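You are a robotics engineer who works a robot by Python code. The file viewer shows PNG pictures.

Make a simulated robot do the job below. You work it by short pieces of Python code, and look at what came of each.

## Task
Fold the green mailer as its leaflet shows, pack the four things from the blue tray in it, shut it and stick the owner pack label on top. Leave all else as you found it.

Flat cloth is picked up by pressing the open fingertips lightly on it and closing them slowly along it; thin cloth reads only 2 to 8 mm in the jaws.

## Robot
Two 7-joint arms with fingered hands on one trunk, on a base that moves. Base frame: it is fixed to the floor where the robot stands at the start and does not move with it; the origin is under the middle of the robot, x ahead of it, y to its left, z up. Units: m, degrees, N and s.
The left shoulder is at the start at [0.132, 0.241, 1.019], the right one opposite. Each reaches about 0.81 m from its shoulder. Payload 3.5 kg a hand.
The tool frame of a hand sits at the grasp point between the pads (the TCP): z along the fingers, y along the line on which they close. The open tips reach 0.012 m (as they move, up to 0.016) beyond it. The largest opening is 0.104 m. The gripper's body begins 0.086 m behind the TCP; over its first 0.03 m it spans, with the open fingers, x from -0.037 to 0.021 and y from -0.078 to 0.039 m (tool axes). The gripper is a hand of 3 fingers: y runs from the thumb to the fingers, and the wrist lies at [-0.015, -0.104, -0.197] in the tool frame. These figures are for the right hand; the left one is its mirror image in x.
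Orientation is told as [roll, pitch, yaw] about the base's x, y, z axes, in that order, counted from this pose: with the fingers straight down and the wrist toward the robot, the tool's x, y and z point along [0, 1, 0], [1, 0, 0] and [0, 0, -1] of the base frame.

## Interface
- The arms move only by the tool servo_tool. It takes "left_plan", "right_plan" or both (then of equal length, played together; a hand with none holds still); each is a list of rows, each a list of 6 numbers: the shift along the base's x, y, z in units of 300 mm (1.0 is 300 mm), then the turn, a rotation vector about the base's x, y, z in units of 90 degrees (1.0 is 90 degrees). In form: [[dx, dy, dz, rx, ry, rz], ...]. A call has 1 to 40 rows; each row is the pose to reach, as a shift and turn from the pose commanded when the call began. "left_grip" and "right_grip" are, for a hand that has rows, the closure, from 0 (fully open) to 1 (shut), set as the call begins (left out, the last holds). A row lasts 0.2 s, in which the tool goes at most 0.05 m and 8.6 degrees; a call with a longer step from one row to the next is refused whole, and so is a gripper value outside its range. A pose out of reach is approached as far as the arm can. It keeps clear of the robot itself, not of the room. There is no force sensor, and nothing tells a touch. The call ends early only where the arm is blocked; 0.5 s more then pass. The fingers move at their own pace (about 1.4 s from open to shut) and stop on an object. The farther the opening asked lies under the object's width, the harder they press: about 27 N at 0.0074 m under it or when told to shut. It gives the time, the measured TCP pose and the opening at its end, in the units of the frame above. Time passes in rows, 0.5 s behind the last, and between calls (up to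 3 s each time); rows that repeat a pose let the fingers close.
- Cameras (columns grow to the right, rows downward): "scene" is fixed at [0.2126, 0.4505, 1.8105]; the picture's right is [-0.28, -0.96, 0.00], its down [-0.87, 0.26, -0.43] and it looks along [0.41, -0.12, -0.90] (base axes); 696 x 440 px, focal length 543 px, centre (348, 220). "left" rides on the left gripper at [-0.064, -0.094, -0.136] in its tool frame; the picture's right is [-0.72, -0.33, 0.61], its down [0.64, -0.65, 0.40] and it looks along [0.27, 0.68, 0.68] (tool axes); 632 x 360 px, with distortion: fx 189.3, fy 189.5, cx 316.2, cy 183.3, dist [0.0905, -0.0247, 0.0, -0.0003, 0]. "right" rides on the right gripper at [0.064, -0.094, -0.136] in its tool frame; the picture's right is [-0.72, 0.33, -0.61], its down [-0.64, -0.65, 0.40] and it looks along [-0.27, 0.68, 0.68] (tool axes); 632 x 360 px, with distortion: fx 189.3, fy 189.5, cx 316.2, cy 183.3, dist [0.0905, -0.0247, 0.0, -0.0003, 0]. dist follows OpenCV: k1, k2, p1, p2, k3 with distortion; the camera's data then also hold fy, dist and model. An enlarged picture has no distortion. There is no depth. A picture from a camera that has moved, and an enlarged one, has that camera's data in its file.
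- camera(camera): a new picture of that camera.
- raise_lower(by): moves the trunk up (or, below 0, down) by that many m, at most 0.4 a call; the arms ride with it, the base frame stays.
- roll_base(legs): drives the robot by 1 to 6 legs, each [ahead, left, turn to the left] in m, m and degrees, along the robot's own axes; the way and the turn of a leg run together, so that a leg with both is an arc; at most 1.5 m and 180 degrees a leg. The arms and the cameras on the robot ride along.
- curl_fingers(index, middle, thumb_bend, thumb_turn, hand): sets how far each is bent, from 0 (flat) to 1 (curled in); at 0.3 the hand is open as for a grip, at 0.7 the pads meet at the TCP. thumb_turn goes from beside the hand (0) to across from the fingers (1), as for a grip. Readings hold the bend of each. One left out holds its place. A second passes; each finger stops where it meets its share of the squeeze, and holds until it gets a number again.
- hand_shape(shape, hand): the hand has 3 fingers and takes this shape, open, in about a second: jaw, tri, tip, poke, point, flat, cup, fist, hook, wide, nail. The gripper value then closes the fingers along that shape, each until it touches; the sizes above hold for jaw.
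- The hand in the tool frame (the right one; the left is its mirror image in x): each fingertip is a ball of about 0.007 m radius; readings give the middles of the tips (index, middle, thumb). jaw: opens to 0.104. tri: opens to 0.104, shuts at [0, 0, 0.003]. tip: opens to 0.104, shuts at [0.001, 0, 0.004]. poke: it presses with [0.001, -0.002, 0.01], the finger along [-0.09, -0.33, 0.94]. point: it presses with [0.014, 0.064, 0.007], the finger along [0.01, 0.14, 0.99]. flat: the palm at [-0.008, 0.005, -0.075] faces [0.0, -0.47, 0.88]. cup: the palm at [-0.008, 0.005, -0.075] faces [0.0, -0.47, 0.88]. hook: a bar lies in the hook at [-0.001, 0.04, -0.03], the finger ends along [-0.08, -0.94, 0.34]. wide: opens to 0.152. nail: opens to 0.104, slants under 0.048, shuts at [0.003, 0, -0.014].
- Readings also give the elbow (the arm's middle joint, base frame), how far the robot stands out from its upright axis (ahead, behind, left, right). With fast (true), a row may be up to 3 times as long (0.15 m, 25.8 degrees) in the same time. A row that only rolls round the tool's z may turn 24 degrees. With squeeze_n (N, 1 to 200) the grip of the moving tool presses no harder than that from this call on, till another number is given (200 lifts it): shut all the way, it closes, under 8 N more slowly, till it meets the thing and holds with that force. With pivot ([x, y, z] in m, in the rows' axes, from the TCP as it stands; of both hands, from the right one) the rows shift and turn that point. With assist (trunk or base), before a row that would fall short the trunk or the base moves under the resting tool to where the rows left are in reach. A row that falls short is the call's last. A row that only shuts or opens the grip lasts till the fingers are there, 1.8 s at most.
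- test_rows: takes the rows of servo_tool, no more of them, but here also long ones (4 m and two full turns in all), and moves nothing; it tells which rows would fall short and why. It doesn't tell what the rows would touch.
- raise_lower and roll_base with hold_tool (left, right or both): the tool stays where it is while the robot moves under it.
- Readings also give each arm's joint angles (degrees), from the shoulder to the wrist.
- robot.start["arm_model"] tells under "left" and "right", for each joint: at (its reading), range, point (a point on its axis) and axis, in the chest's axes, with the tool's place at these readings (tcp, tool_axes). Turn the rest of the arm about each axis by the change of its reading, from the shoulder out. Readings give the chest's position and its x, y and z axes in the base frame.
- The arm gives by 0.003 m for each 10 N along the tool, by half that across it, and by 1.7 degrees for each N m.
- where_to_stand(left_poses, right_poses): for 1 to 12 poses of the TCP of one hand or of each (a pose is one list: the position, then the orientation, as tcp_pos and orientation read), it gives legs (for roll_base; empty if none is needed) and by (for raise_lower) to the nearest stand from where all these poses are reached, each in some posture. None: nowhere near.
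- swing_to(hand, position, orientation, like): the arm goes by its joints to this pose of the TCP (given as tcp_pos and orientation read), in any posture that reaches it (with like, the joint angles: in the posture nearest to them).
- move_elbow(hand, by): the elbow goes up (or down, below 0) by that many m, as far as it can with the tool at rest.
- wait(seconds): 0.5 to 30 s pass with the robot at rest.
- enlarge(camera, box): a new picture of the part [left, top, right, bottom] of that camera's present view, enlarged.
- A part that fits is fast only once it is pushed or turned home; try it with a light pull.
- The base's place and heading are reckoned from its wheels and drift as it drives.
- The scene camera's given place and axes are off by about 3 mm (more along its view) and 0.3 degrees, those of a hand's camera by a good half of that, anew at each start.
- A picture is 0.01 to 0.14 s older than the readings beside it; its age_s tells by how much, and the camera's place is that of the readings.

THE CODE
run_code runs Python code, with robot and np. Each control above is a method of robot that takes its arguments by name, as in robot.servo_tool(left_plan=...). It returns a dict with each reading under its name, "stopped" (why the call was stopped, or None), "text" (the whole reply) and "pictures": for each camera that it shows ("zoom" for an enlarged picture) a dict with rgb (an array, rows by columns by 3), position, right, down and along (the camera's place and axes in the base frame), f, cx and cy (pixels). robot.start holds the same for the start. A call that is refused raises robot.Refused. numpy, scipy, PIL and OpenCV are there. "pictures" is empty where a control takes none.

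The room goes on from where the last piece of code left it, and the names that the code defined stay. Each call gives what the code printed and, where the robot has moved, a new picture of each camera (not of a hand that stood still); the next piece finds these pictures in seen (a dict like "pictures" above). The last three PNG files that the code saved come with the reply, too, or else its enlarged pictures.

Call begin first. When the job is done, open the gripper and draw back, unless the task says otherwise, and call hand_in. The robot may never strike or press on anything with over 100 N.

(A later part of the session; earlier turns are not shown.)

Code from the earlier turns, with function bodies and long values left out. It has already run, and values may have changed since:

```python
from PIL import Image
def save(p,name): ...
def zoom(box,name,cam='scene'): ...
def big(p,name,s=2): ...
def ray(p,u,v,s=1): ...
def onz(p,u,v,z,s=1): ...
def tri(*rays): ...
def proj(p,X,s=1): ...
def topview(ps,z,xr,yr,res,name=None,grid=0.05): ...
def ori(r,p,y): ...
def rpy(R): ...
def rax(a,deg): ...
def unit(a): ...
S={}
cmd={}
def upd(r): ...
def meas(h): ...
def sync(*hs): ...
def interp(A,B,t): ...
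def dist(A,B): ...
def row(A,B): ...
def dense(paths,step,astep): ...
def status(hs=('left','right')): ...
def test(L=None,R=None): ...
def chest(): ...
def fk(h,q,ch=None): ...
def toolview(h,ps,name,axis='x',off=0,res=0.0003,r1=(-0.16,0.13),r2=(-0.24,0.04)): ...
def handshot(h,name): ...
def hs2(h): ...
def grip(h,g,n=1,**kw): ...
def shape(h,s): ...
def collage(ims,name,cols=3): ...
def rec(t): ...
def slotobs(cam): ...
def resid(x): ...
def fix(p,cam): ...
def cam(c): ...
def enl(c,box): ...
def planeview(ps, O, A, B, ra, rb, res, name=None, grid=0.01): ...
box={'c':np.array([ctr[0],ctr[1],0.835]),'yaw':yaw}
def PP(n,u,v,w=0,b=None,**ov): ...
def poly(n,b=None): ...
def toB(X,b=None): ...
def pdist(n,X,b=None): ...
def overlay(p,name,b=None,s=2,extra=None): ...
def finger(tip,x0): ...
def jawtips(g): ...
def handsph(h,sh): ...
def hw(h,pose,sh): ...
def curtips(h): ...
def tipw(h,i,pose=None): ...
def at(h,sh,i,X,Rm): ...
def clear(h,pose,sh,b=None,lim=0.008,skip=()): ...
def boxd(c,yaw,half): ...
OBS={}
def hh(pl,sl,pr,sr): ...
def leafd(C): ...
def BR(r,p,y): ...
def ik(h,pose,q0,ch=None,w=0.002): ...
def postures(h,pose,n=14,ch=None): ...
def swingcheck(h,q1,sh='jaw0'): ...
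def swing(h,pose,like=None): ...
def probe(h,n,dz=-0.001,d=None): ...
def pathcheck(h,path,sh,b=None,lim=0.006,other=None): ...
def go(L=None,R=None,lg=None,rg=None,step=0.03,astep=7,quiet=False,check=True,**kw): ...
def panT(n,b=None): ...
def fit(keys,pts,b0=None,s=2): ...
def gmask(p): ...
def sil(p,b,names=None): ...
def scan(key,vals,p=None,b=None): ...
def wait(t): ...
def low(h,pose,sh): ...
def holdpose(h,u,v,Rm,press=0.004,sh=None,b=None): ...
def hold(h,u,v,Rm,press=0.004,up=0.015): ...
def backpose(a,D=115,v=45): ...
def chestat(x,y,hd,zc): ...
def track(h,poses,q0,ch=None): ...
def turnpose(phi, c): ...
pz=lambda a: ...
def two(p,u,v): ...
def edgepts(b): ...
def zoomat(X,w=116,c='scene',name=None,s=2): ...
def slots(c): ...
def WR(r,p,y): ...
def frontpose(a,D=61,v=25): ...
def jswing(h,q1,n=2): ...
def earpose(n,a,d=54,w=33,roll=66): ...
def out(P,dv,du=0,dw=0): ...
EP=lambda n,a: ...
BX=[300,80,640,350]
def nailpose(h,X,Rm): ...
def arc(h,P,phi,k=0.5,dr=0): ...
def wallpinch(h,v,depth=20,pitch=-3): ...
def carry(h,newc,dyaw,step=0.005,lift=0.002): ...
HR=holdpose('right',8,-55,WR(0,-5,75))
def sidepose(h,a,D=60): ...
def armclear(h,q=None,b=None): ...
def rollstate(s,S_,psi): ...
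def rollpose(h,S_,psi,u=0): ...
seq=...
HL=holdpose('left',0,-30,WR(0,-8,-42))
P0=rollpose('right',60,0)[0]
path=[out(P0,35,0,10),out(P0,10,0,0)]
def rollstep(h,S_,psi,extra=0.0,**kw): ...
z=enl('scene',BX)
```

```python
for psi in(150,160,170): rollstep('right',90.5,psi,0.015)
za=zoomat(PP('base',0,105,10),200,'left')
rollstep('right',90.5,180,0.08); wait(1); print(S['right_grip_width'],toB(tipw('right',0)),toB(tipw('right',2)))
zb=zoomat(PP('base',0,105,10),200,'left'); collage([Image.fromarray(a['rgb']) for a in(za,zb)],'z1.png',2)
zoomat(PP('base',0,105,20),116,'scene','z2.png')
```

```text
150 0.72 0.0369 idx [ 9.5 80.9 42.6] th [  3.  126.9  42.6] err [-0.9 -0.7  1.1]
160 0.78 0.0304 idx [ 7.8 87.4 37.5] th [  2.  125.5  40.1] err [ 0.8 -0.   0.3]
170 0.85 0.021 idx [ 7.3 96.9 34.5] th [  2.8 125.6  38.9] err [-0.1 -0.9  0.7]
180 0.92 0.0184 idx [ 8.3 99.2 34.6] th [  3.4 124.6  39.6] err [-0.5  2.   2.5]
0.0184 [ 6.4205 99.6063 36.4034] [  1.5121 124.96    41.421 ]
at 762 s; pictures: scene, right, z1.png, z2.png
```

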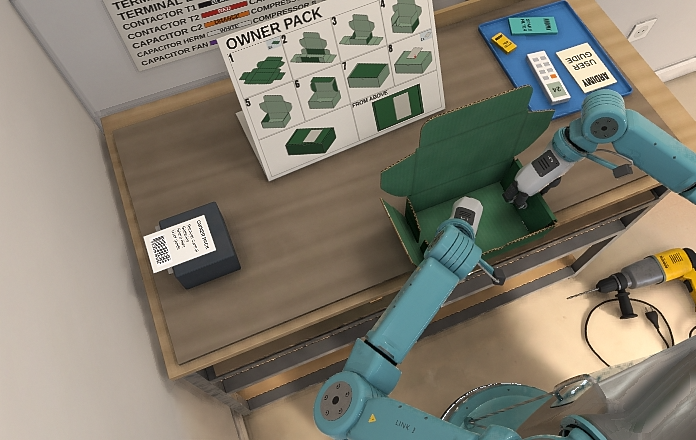

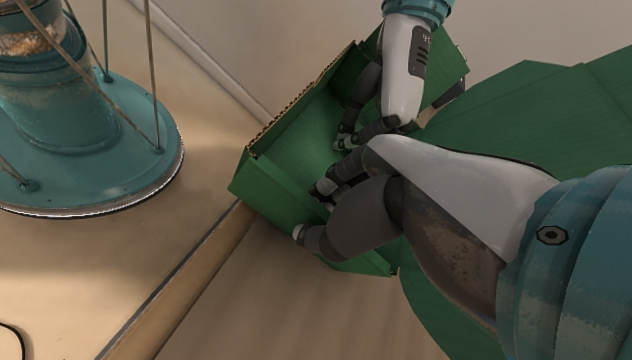

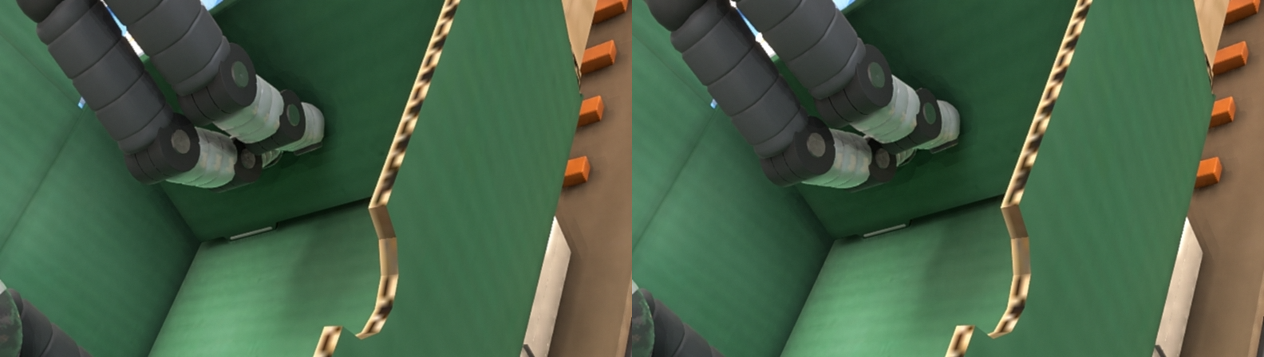

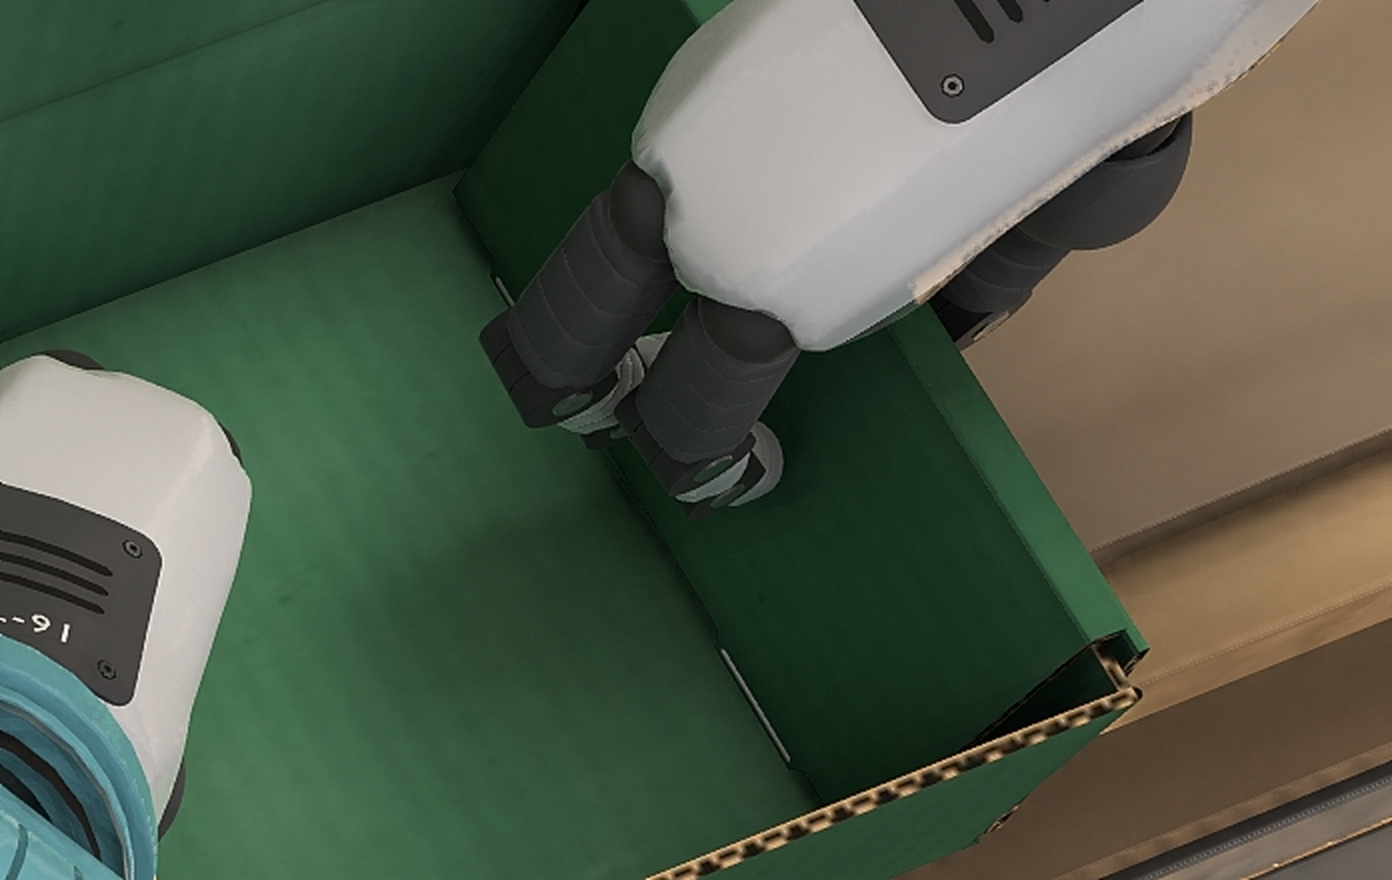

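```python
Rm=WR(0,4,90); P=(PP('base',0,112,21),Rm)
print(clear('right',P,jawtips(0.85),rollstate(1,90.5,173),lim=0.006,skip=('idxT','midT','thT')))
go(R=[(PP('base',0,111,37),Rm),P],rg=0.78,step=0.004,squeeze_n=25)
go(R=[(PP('base',0,113.5,21),Rm)]*3,rg=1.0,step=0.004); wait(1)
print(S['right_grip_width'],toB(tipw('right',0)),toB(tipw('right',2)))
zoomat(PP('base',0,105,20),116,'scene','z2.png')
```

```text
{('Sp', 'th'): 5, ('Tp', 'th'): 5, ('Ip', 'idx'): 5, ('Ip', 'mid'): 5}
right tcp [ 0.5855 -0.0285  0.8548] rpy [-0.1, 4.0, 95.9] err [ 0.2  1.4 -0.5] 0.1 w 0.0229 q [49.7, 21.6, -40.7, 88.9, 67.6, -86.3, -47.6] elb [0.4035, -0.2943, 0.9925]
right tcp [ 0.5849 -0.0356  0.8534] rpy [-0.1, 4.2, 95.7] err [-0.6 -4.2 -1.9] 0.3 w 0.0161 q [49.4, 22.1, -40.6, 89.0, 67.5, -86.4, -47.8] elb [0.4039, -0.2944, 0.9922]
0.0123 [  7.1068 106.6238  16.7884] [  2.5047 125.497   19.5093]
at 767 s; pictures: scene, right, z2.png
```

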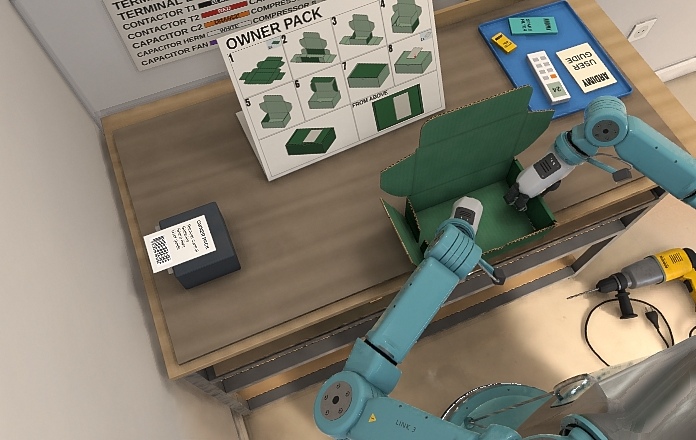

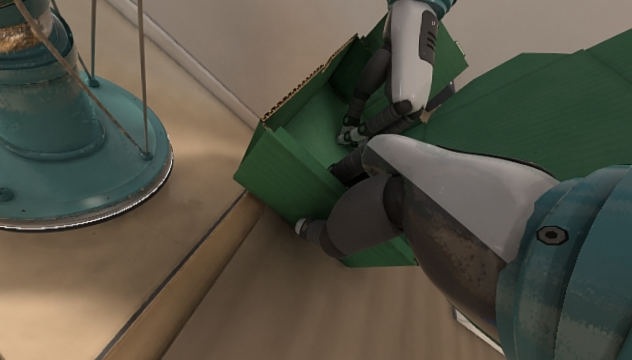

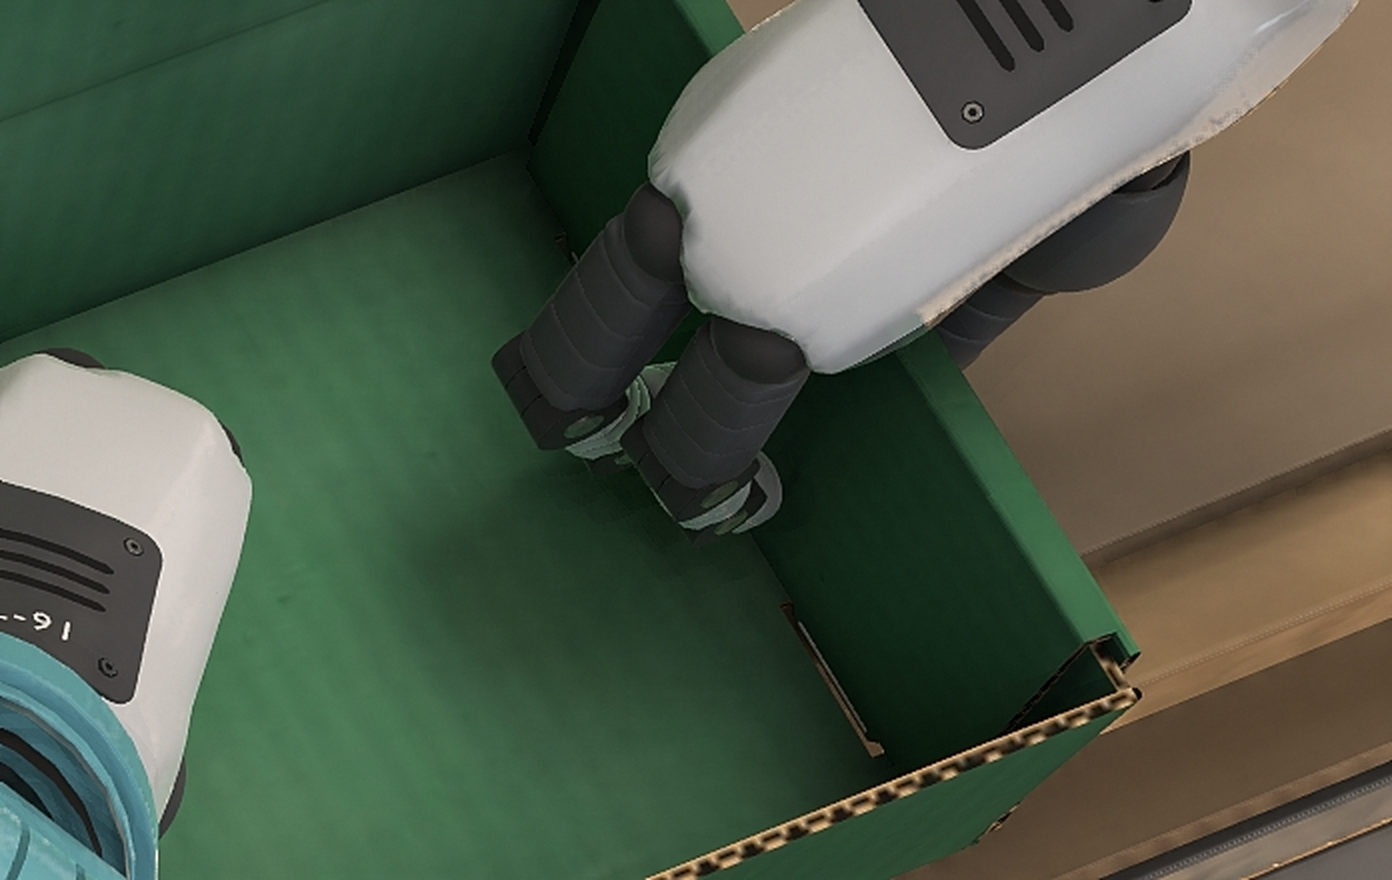

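```python
wait(15)
grip('right',0.85); grip('right',0.65); wait(1)
go(R=out(cmd['right'],0,0,75),step=0.01); go(R=out(cmd['right'],60,30,10),quiet=True)
box.update(rollstate(1,90,180)); box.update(F=88,B=87)
z=zoomat(PP('base',0,105,30),116,'scene'); big(z,'z1.png'); zoomat(PP('base',0,105,10),200,'left','z2.png')
```

```text
right tcp [ 0.5859 -0.0328  0.9298] rpy [-0.2, 4.2, 95.7] err [ 0.4 -1.4 -0.5] 0.3 w 0.0353 q [56.2, 22.0, -38.1, 93.9, 71.7, -94.3, -40.4] elb [0.4269, -0.2969, 1.0192]
at 787 s; pictures: scene, right, z1.png, z2.png
```

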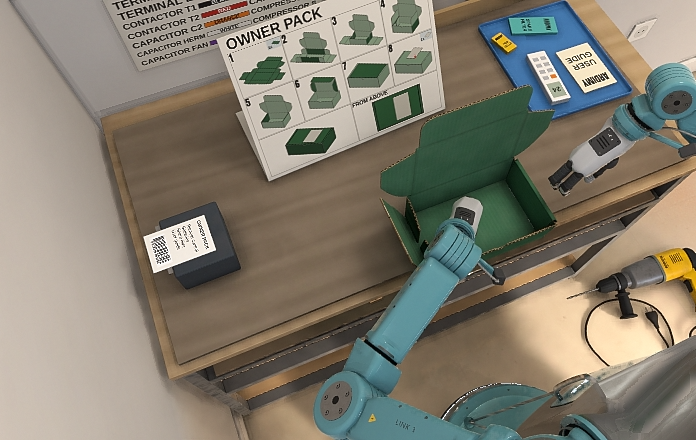

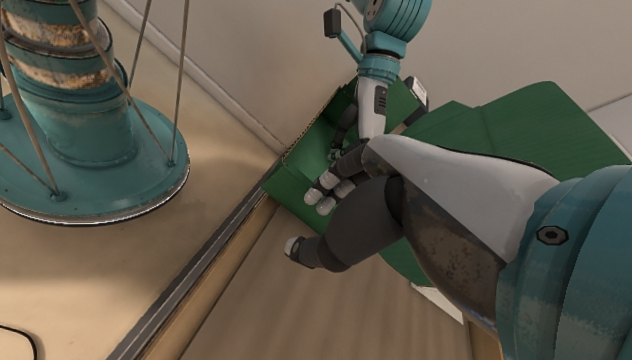

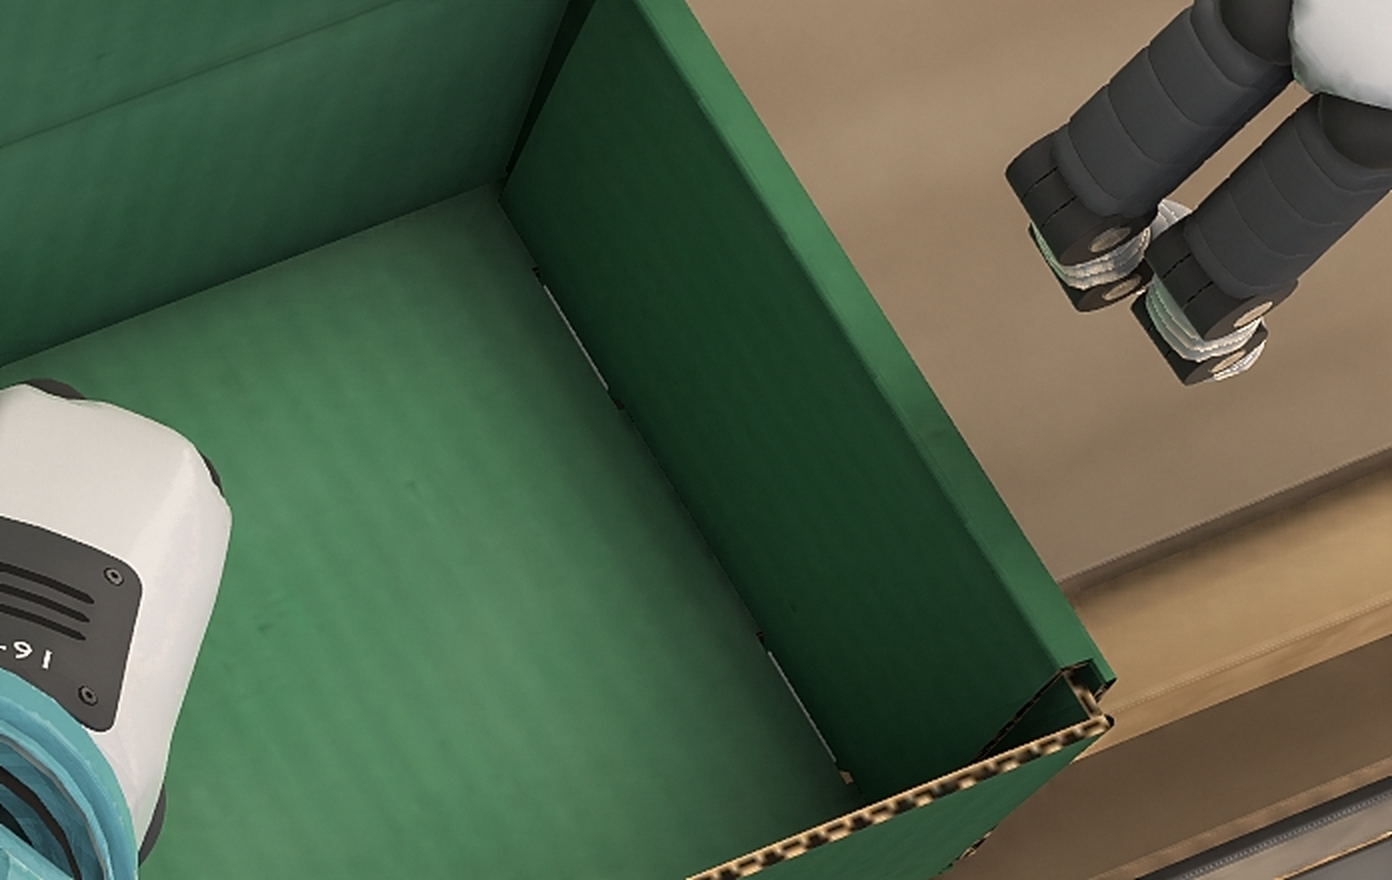

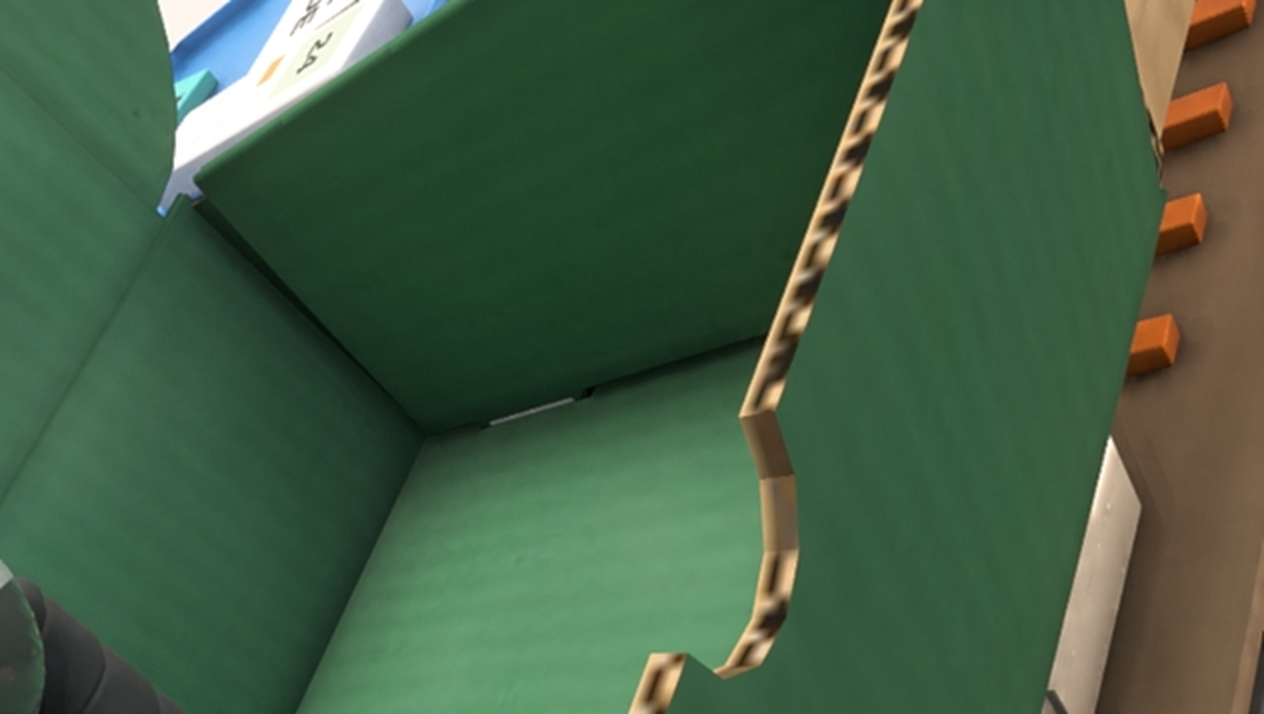

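```python
c=cmd['left']; go(L=[(c[0]+[0,0,0.10],c[1]),(np.array([0.44,0.14,1.02]),WR(0,-10,-42)),(np.array([0.42,0.33,1.02]),WR(0,-25,-60))],quiet=True)
grip('right',1,squeeze_n=200); HR=holdpose('right',0,30,WR(0,-5,65)); go(R=(HR[0]+[0,0,0.11],HR[1]),quiet=True); hold('right',0,30,WR(0,-5,65),press=0.006)
grip('left',0.42); box.update(Sm=67)
P0=rollpose('left',60,0)[0]
for S_,psi in seq[:9:2]:
    P,g,b=rollpose('left',S_,psi); print(S_,psi,clear('left',P,jawtips(g),b,lim=0.004,skip=('idxT','midT')),hh(P,jawtips(g),HR,'jaw1'),round(OBS['disp'](hw('left',P,jawtips(g))[1]).min(),3))
path=[out(P0,-25,70,30),out(P0,-10,0,0)]; pathcheck('left',path,jawtips(0.42),lim=0.02)
print(test(L=path+[rollpose('left',*a)[0] for a in seq]))
z=enl('scene',BX); overlay(z,'o1.png')
```

```text
Traceback (most recent call last):
  File "code77", line 2, in <module>
    c=cmd['left']; go(L=[(c[0]+[0,0,0.10],c[1]),(np.array([0.44,0.14,1.02]),WR(0,-10,-42)),(np.array([0.42,0.33,1.02]),WR(0,-25,-60))],quiet=True)
                   ~~^^^^^^^^^^^^^^^^^^^^^^^^^^^^^^^^^^^^^^^^^^^^^^^^^^^^^^^^^^^^^^^^^^^^^^^^^^^^^^^^^^^^^^^^^^^^^^^^^^^^^^^^^^^^^^^^^^^^^^^^^^^^^
  File "code22", line 11, in go
    if 'fall short' in t: raise RuntimeError('n=%d '%n+t)
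                          ^^^^^^^^^^^^^^^^^^^^^^^^^^^^^^^
RuntimeError: n=17 left hand would fall short: row 9, 10, 11, 12, 13, 14, 15, 16, 17 (row 9: joint 4 at its end (1 is at the shoulder); short by 0.014 m and 0.0 degrees; another posture of the arm reaches the last pose; with assist the robot looks for a place from which the rows are in reach)
left fingertips at the last pose, as now bent (base frame): [[0.416, 0.323, 1.018], [0.427, 0.336, 1.018], [0.419, 0.331, 1.019]]
at 787 s; pictures: scene
```

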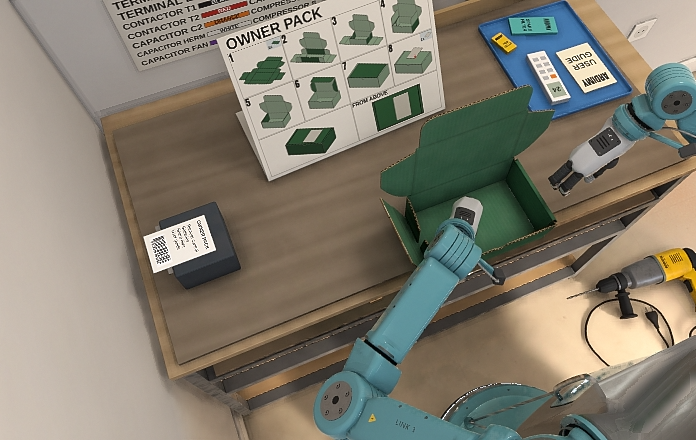

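```python
c=cmd['left']; path=[(c[0]+[0,0,0.10],c[1]),(np.array([0.53,0.14,1.03]),WR(0,-10,-50)),(np.array([0.52,0.35,1.03]),WR(0,-25,-70))]
pathcheck('left',path,'jaw1',lim=0.02); go(L=path,quiet=True)
grip('right',1,squeeze_n=200); HR=holdpose('right',0,30,WR(0,-5,65)); go(R=(HR[0]+[0,0,0.11],HR[1]),quiet=True); hold('right',0,30,WR(0,-5,65),press=0.006)
grip('left',0.42); box.update(Sm=67)
P0=rollpose('left',60,0)[0]
for S_,psi in seq[:9:2]:
    P,g,b=rollpose('left',S_,psi); print(S_,psi,clear('left',P,jawtips(g),b,lim=0.004,skip=('idxT','midT')),hh(P,jawtips(g),HR,'jaw1'),round(OBS['disp'](hw('left',P,jawtips(g))[1]).min(),3))
path=[out(P0,-25,30,30),out(P0,-10,0,0)]; pathcheck('left',path,jawtips(0.42),lim=0.02)
print(test(L=path+[rollpose('left',*a)[0] for a in seq]))
z=enl('scene',BX); overlay(z,'o1.png')
```

```text
left clear: {('base', 'idxT'): 7, ('base', 'idx'): 14, ('base', 'midT'): 8, ('base', 'th'): 14, ('base', 'mid'): 15, ('base', 'thT'): 7, ('table', 'idxT'): 9, ('table', 'idx'): 16, ('table', 'midT'): 10, ('table', 'th'): 15, ('table', 'mid'): 16, ('table', 'thT'): 8} 
right tcp [0.5774 0.0529 0.8458] rpy [-0.2, -5.4, 71.0] err [0.5 1.2 6. ] 0.5 w 0.0 q [41.7, 16.4, -43.0, 97.1, 48.9, -69.7, -18.4] elb [0.3761, -0.2747, 0.9608]
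62 0 {('Im', 'idx'): -4, ('Im', 'mid'): -4} (175, 'midT', 'idx') 0.104
80 12 {('Im', 'idx'): 2, ('Im', 'mid'): 2} (131, 'midT', 'idx') 0.136
91 40 {} (82, 'midT', 'idx') 0.167
91 70 {('eFm', 'thT'): 1, ('Sm', 'thT'): 3} (57, 'midT', 'idx') 0.195
90.5 90 {('eFm', 'thT'): -1, ('eBm', 'thT'): 4, ('Sm', 'thT'): 0} (50, 'midT', 'idx') 0.204
left clear: {} 
every row is in reach
left fingertips at the last pose, as now bent (base frame): [[0.556, 0.159, 0.862], [0.573, 0.161, 0.862], [0.554, 0.233, 0.875]]
at 800 s; pictures: scene, right, left, o1.png
```

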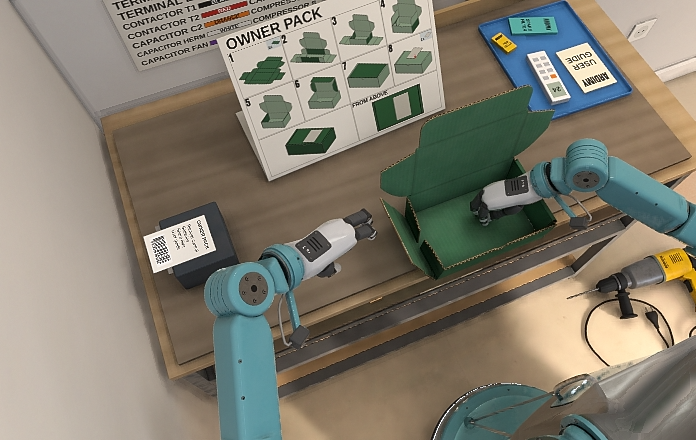

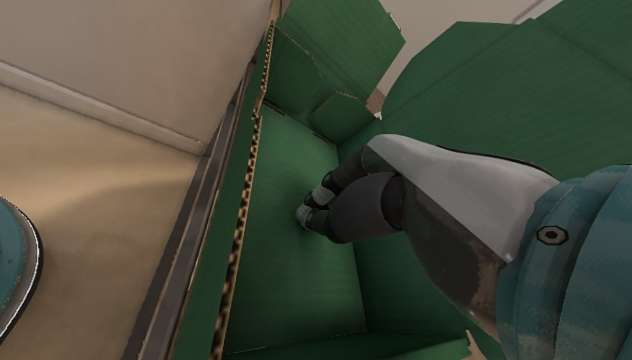

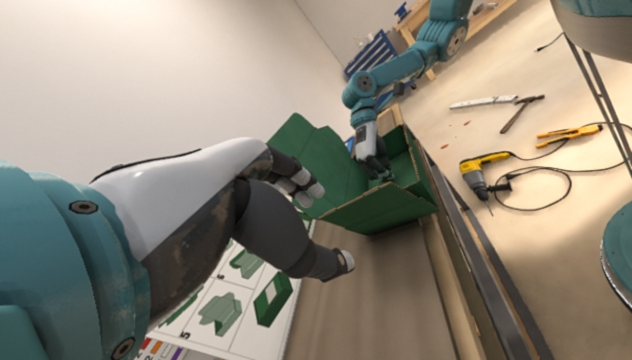

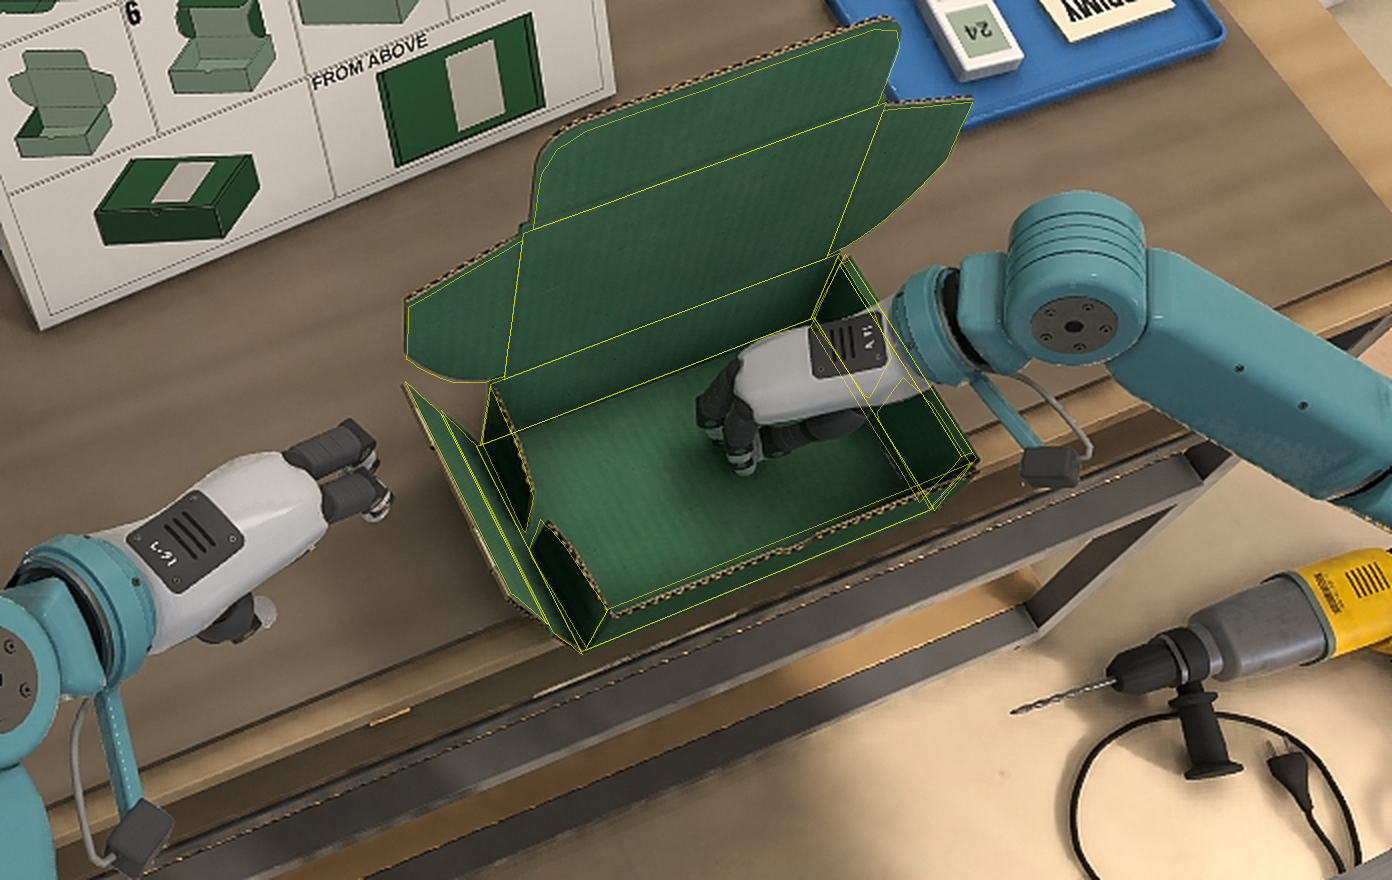

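```python
box.update(F=86,B=86.3)
go(L=path)
go(L=[rollpose('left',*a)[0] for a in seq[:9]],step=0.006)
for psi in(100,110,120,130,140): rollstep('left',90.5,psi,0.005,squeeze_n=18)
box.update(rollstate(-1,90.5,140)); box.update(eFm=89,eBm=89); overlay(cam('right'),'o2.png'); status()
```

```text
left tcp [0.5475 0.3089 0.9175] rpy [-0.1, -48.2, -84.1] err [-0.3 -0.  -0.6] 0.2 w 0.0585 q [41.4, 39.0, -20.1, 58.4, 128.1, -95.9, -93.3] elb [0.2727, 0.4513, 1.0077]
left tcp [0.5593 0.1785 0.9037] rpy [-0.2, -32.9, -83.9] err [-2.1  0.8  0.7] 0.3 w 0.0617 q [41.9, 35.9, -33.3, 84.1, 111.7, -71.7, -74.2] elb [0.2821, 0.4323, 0.9961]
100 0.45 0.0525 idx [ 10.2 -66.9  76.4] th [   4.1 -126.4   47.6] err [-1.6  1.3  0.9]
110 0.5 0.052 idx [ 10.4 -66.   68.1] th [   4.1 -128.    45.2] err [-1.7  1.   0.3]
120 0.55 0.0442 idx [  9.6 -70.7  59.2] th [   3.7 -126.7   44.7] err [-1.   2.1 -0. ]
130 0.6 0.0406 idx [  9.7 -74.   53.6] th [   3.9 -125.8   45.1] err [-1.2  0.9  1.6]
140 0.66 0.0382 idx [ 10.7 -78.8  48. ] th [   5.3 -126.3   44.7] err [-2.6  2.   1.1]
left tcp [0.5583 0.1845 0.8828] rpy [0.3, -5.0, -83.9] err [-2.6  2.   1.1] 0.4 w 0.0382 q [53.6, 36.5, -47.1, 92.3, 88.0, -74.8, -52.0] elb [0.3143, 0.4385, 1.0274]
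right tcp [0.5773 0.0532 0.8458] rpy [-0.2, -5.5, 71.0] err [0.4 1.5 6. ] 0.5 w 0.0 q [41.6, 16.4, -43.0, 97.0, 48.9, -69.6, -18.4] elb [0.3734, -0.273, 0.9588]
at 814 s; pictures: scene, left, o2.png
```

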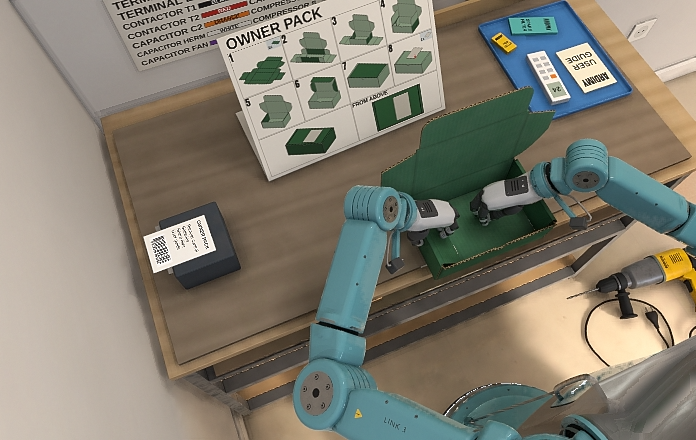

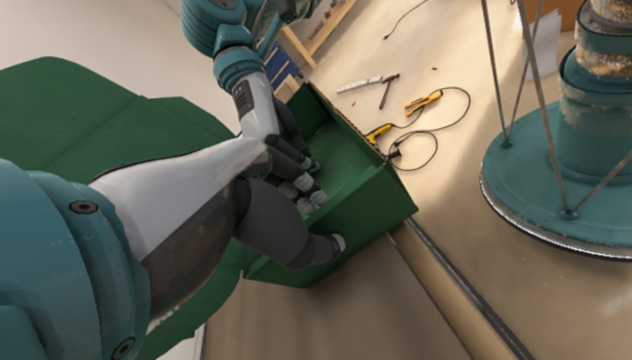

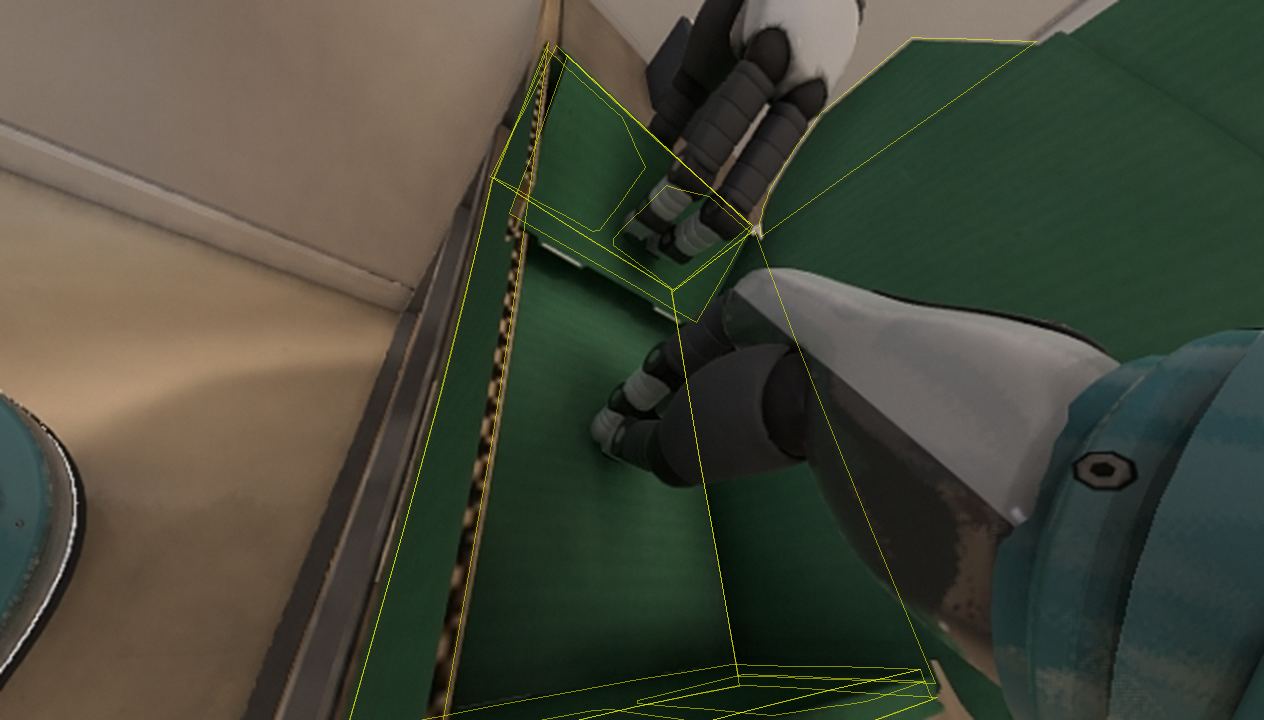

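```python
for psi in(150,160,170): rollstep('left',90.5,psi,0.015)
Rm=WR(0,4,-90)
go(L=[(PP('base',-2,-111,37),Rm),(PP('base',-2,-112,21),Rm)],lg=0.78,step=0.004,squeeze_n=25)
go(L=[(PP('base',-2,-114,21),Rm)]*3,lg=1.0,step=0.004); wait(1)
print(S['left_grip_width'],toB(tipw('left',0)),toB(tipw('left',2)))
za=zoomat(PP('base',0,-105,10),130,'right')
wait(14); grip('left',0.85); grip('left',0.65); wait(1)
go(L=out(cmd['left'],0,0,75),step=0.01); go(L=out(cmd['left'],-70,50,20),quiet=True)
box.update(rollstate(-1,90,180))
zb=zoomat(PP('base',0,-105,10),130,'right'); big(za,'z1.png'); big(zb,'z2.png')
```

```text
150 0.72 0.025 idx [  8.9 -92.7  41.1] th [   3.7 -125.6   41.7] err [-0.7  4.  -0.2]
160 0.78 0.0247 idx [  9.9 -96.4  37.7] th [   3.7 -125.9   39.8] err [-1.5  3.1  0.4]
170 0.85 0.022 idx [ 10.  -96.8  37.2] th [   3.8 -126.2   40.8] err [-1.2 -0.   2.9]
left tcp [0.5638 0.1898 0.8594] rpy [0.0, 3.6, -84.2] err [-0.5 -3.3  4.1] 0.4 w 0.024 q [56.3, 34.0, -51.8, 89.7, 81.3, -77.5, -49.6] elb [0.328, 0.4228, 1.0299]
left tcp [0.5624 0.1972 0.8569] rpy [-0.1, 4.0, -84.1] err [-1.7  2.1  1.6] 0.1 w 0.0139 q [56.2, 34.5, -51.8, 89.5, 81.2, -77.7, -50.0] elb [0.3287, 0.4283, 1.034]
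0.0133 [   5.2814 -106.439    20.0239] [  -0.3502 -123.8038   22.4319]
left tcp [0.5635 0.195  0.9308] rpy [-0.2, 3.9, -84.1] err [-0.6 -0.1  0.5] 0.2 w 0.0353 q [63.4, 35.9, -50.1, 94.5, 85.9, -84.1, -43.0] elb [0.3429, 0.434, 1.0611]
at 840 s; pictures: scene, left, z1.png, z2.png
```

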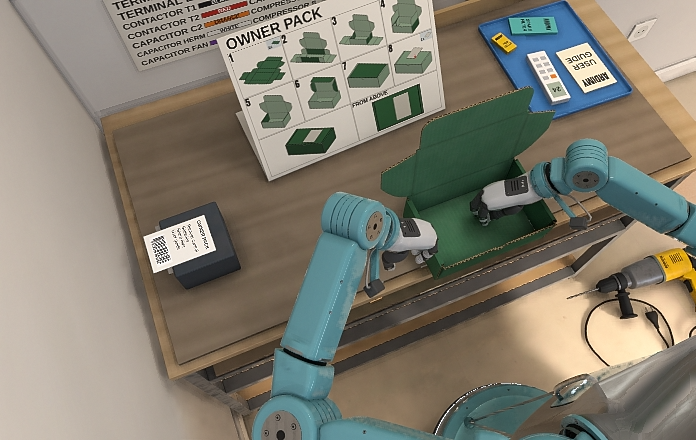

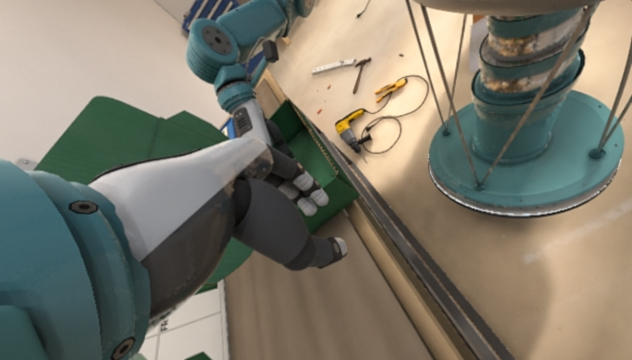

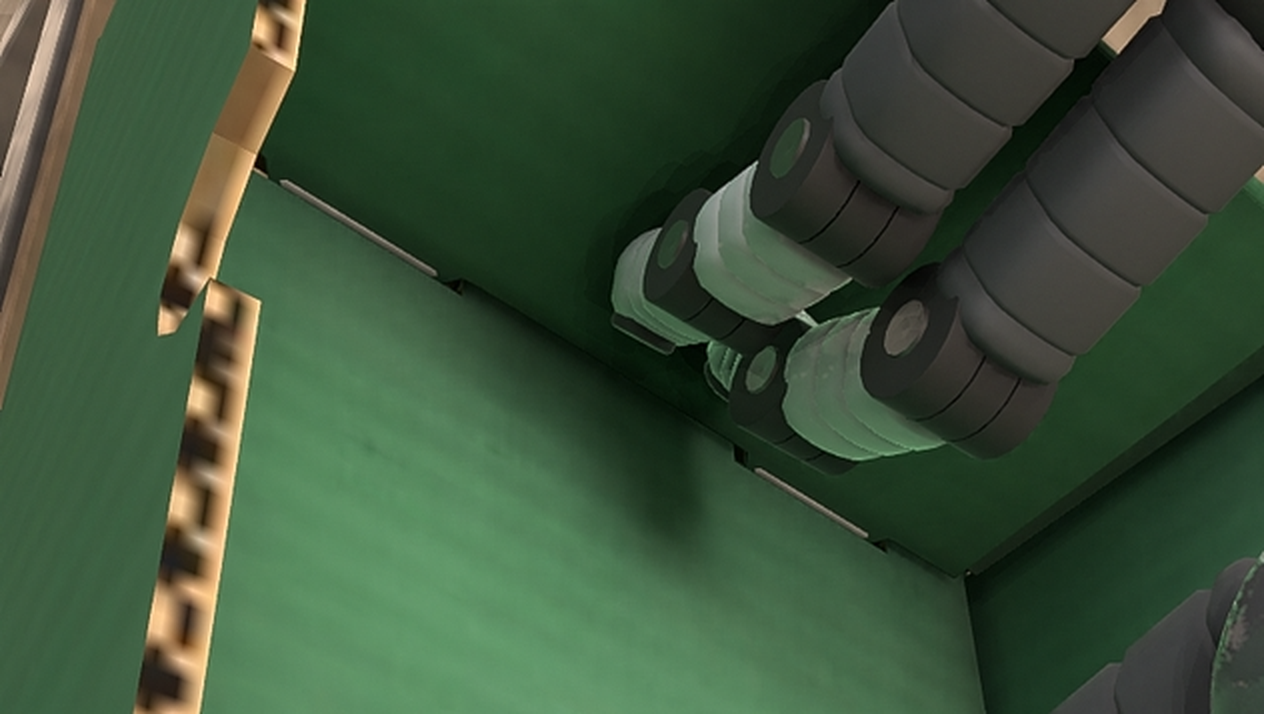

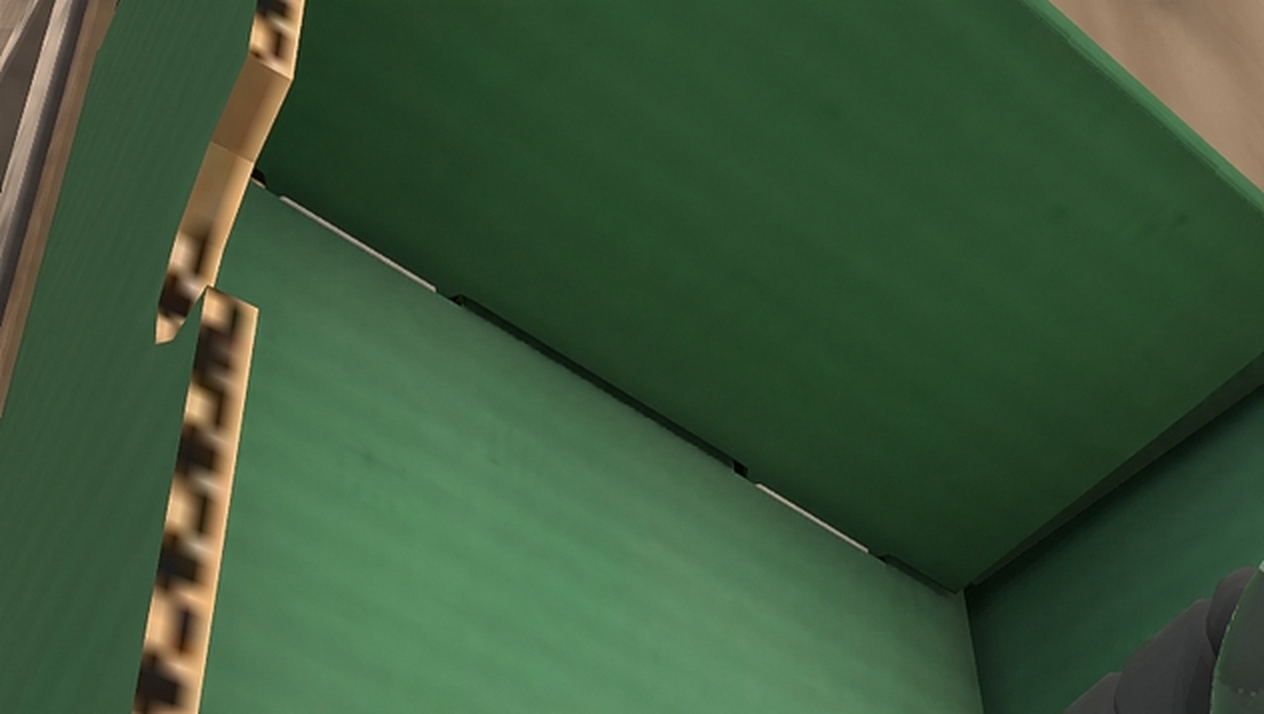

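```python
go(L=(np.array([0.50,0.40,1.03]),WR(-10,-10,-50)),quiet=True)
c=cmd['right']; go(R=(c[0]+[0,0,0.10],c[1]),quiet=True)
Wq=wallpinch('right',28,pitch=-6)
go(R=[out(Wq,0,0,50)],rg=0.6); go(R=Wq,step=0.012)
grip('right',1,squeeze_n=15)
carry('right',[0.642,0.088],0.3)
grip('right',0.6); go(R=out(cmd['right'],0,0,60),quiet=True)
go(R=(np.array([0.66,-0.27,1.0]),ori(0,0,20)),quiet=True)
z=enl('scene',BX); overlay(z,'o1.png')
tz=enl('scene',[465,0,645,125]); tr=zoomat(np.array([0.92,-0.24,0.84]),300,'right'); big(tr,'z2.png')
topview(tz,0.845,(0.74,1.09),(-0.40,-0.10),0.0003,'t1.png',0.02)
```

```text
right tcp [0.502  0.0461 0.9405] rpy [-0.1, -5.9, 5.8] err [-0.1  0.1  0.2] 0.2 w 0.0393 q [70.9, 14.0, -82.1, 125.4, 23.7, -112.8, 91.4] elb [0.4595, -0.2443, 1.0633]
right tcp [0.5031 0.0472 0.889 ] rpy [-0.1, -5.8, 5.9] err [ 1.   1.2 -1.3] 0.2 w 0.0393 q [67.2, 15.4, -88.0, 122.1, 17.8, -106.7, 93.2] elb [0.4475, -0.2525, 1.0412]
right tcp [0.5708 0.0527 0.8897] rpy [-0.2, -6.0, 6.4] err [ 0.4  0.6 -0.6] 0.3 w 0.0 q [70.5, 16.4, -84.8, 110.2, 21.3, -95.2, 86.3] elb [0.4594, -0.2552, 1.0578]
at 860 s; pictures: scene, right, left, o1.png, z2.png, t1.png
```

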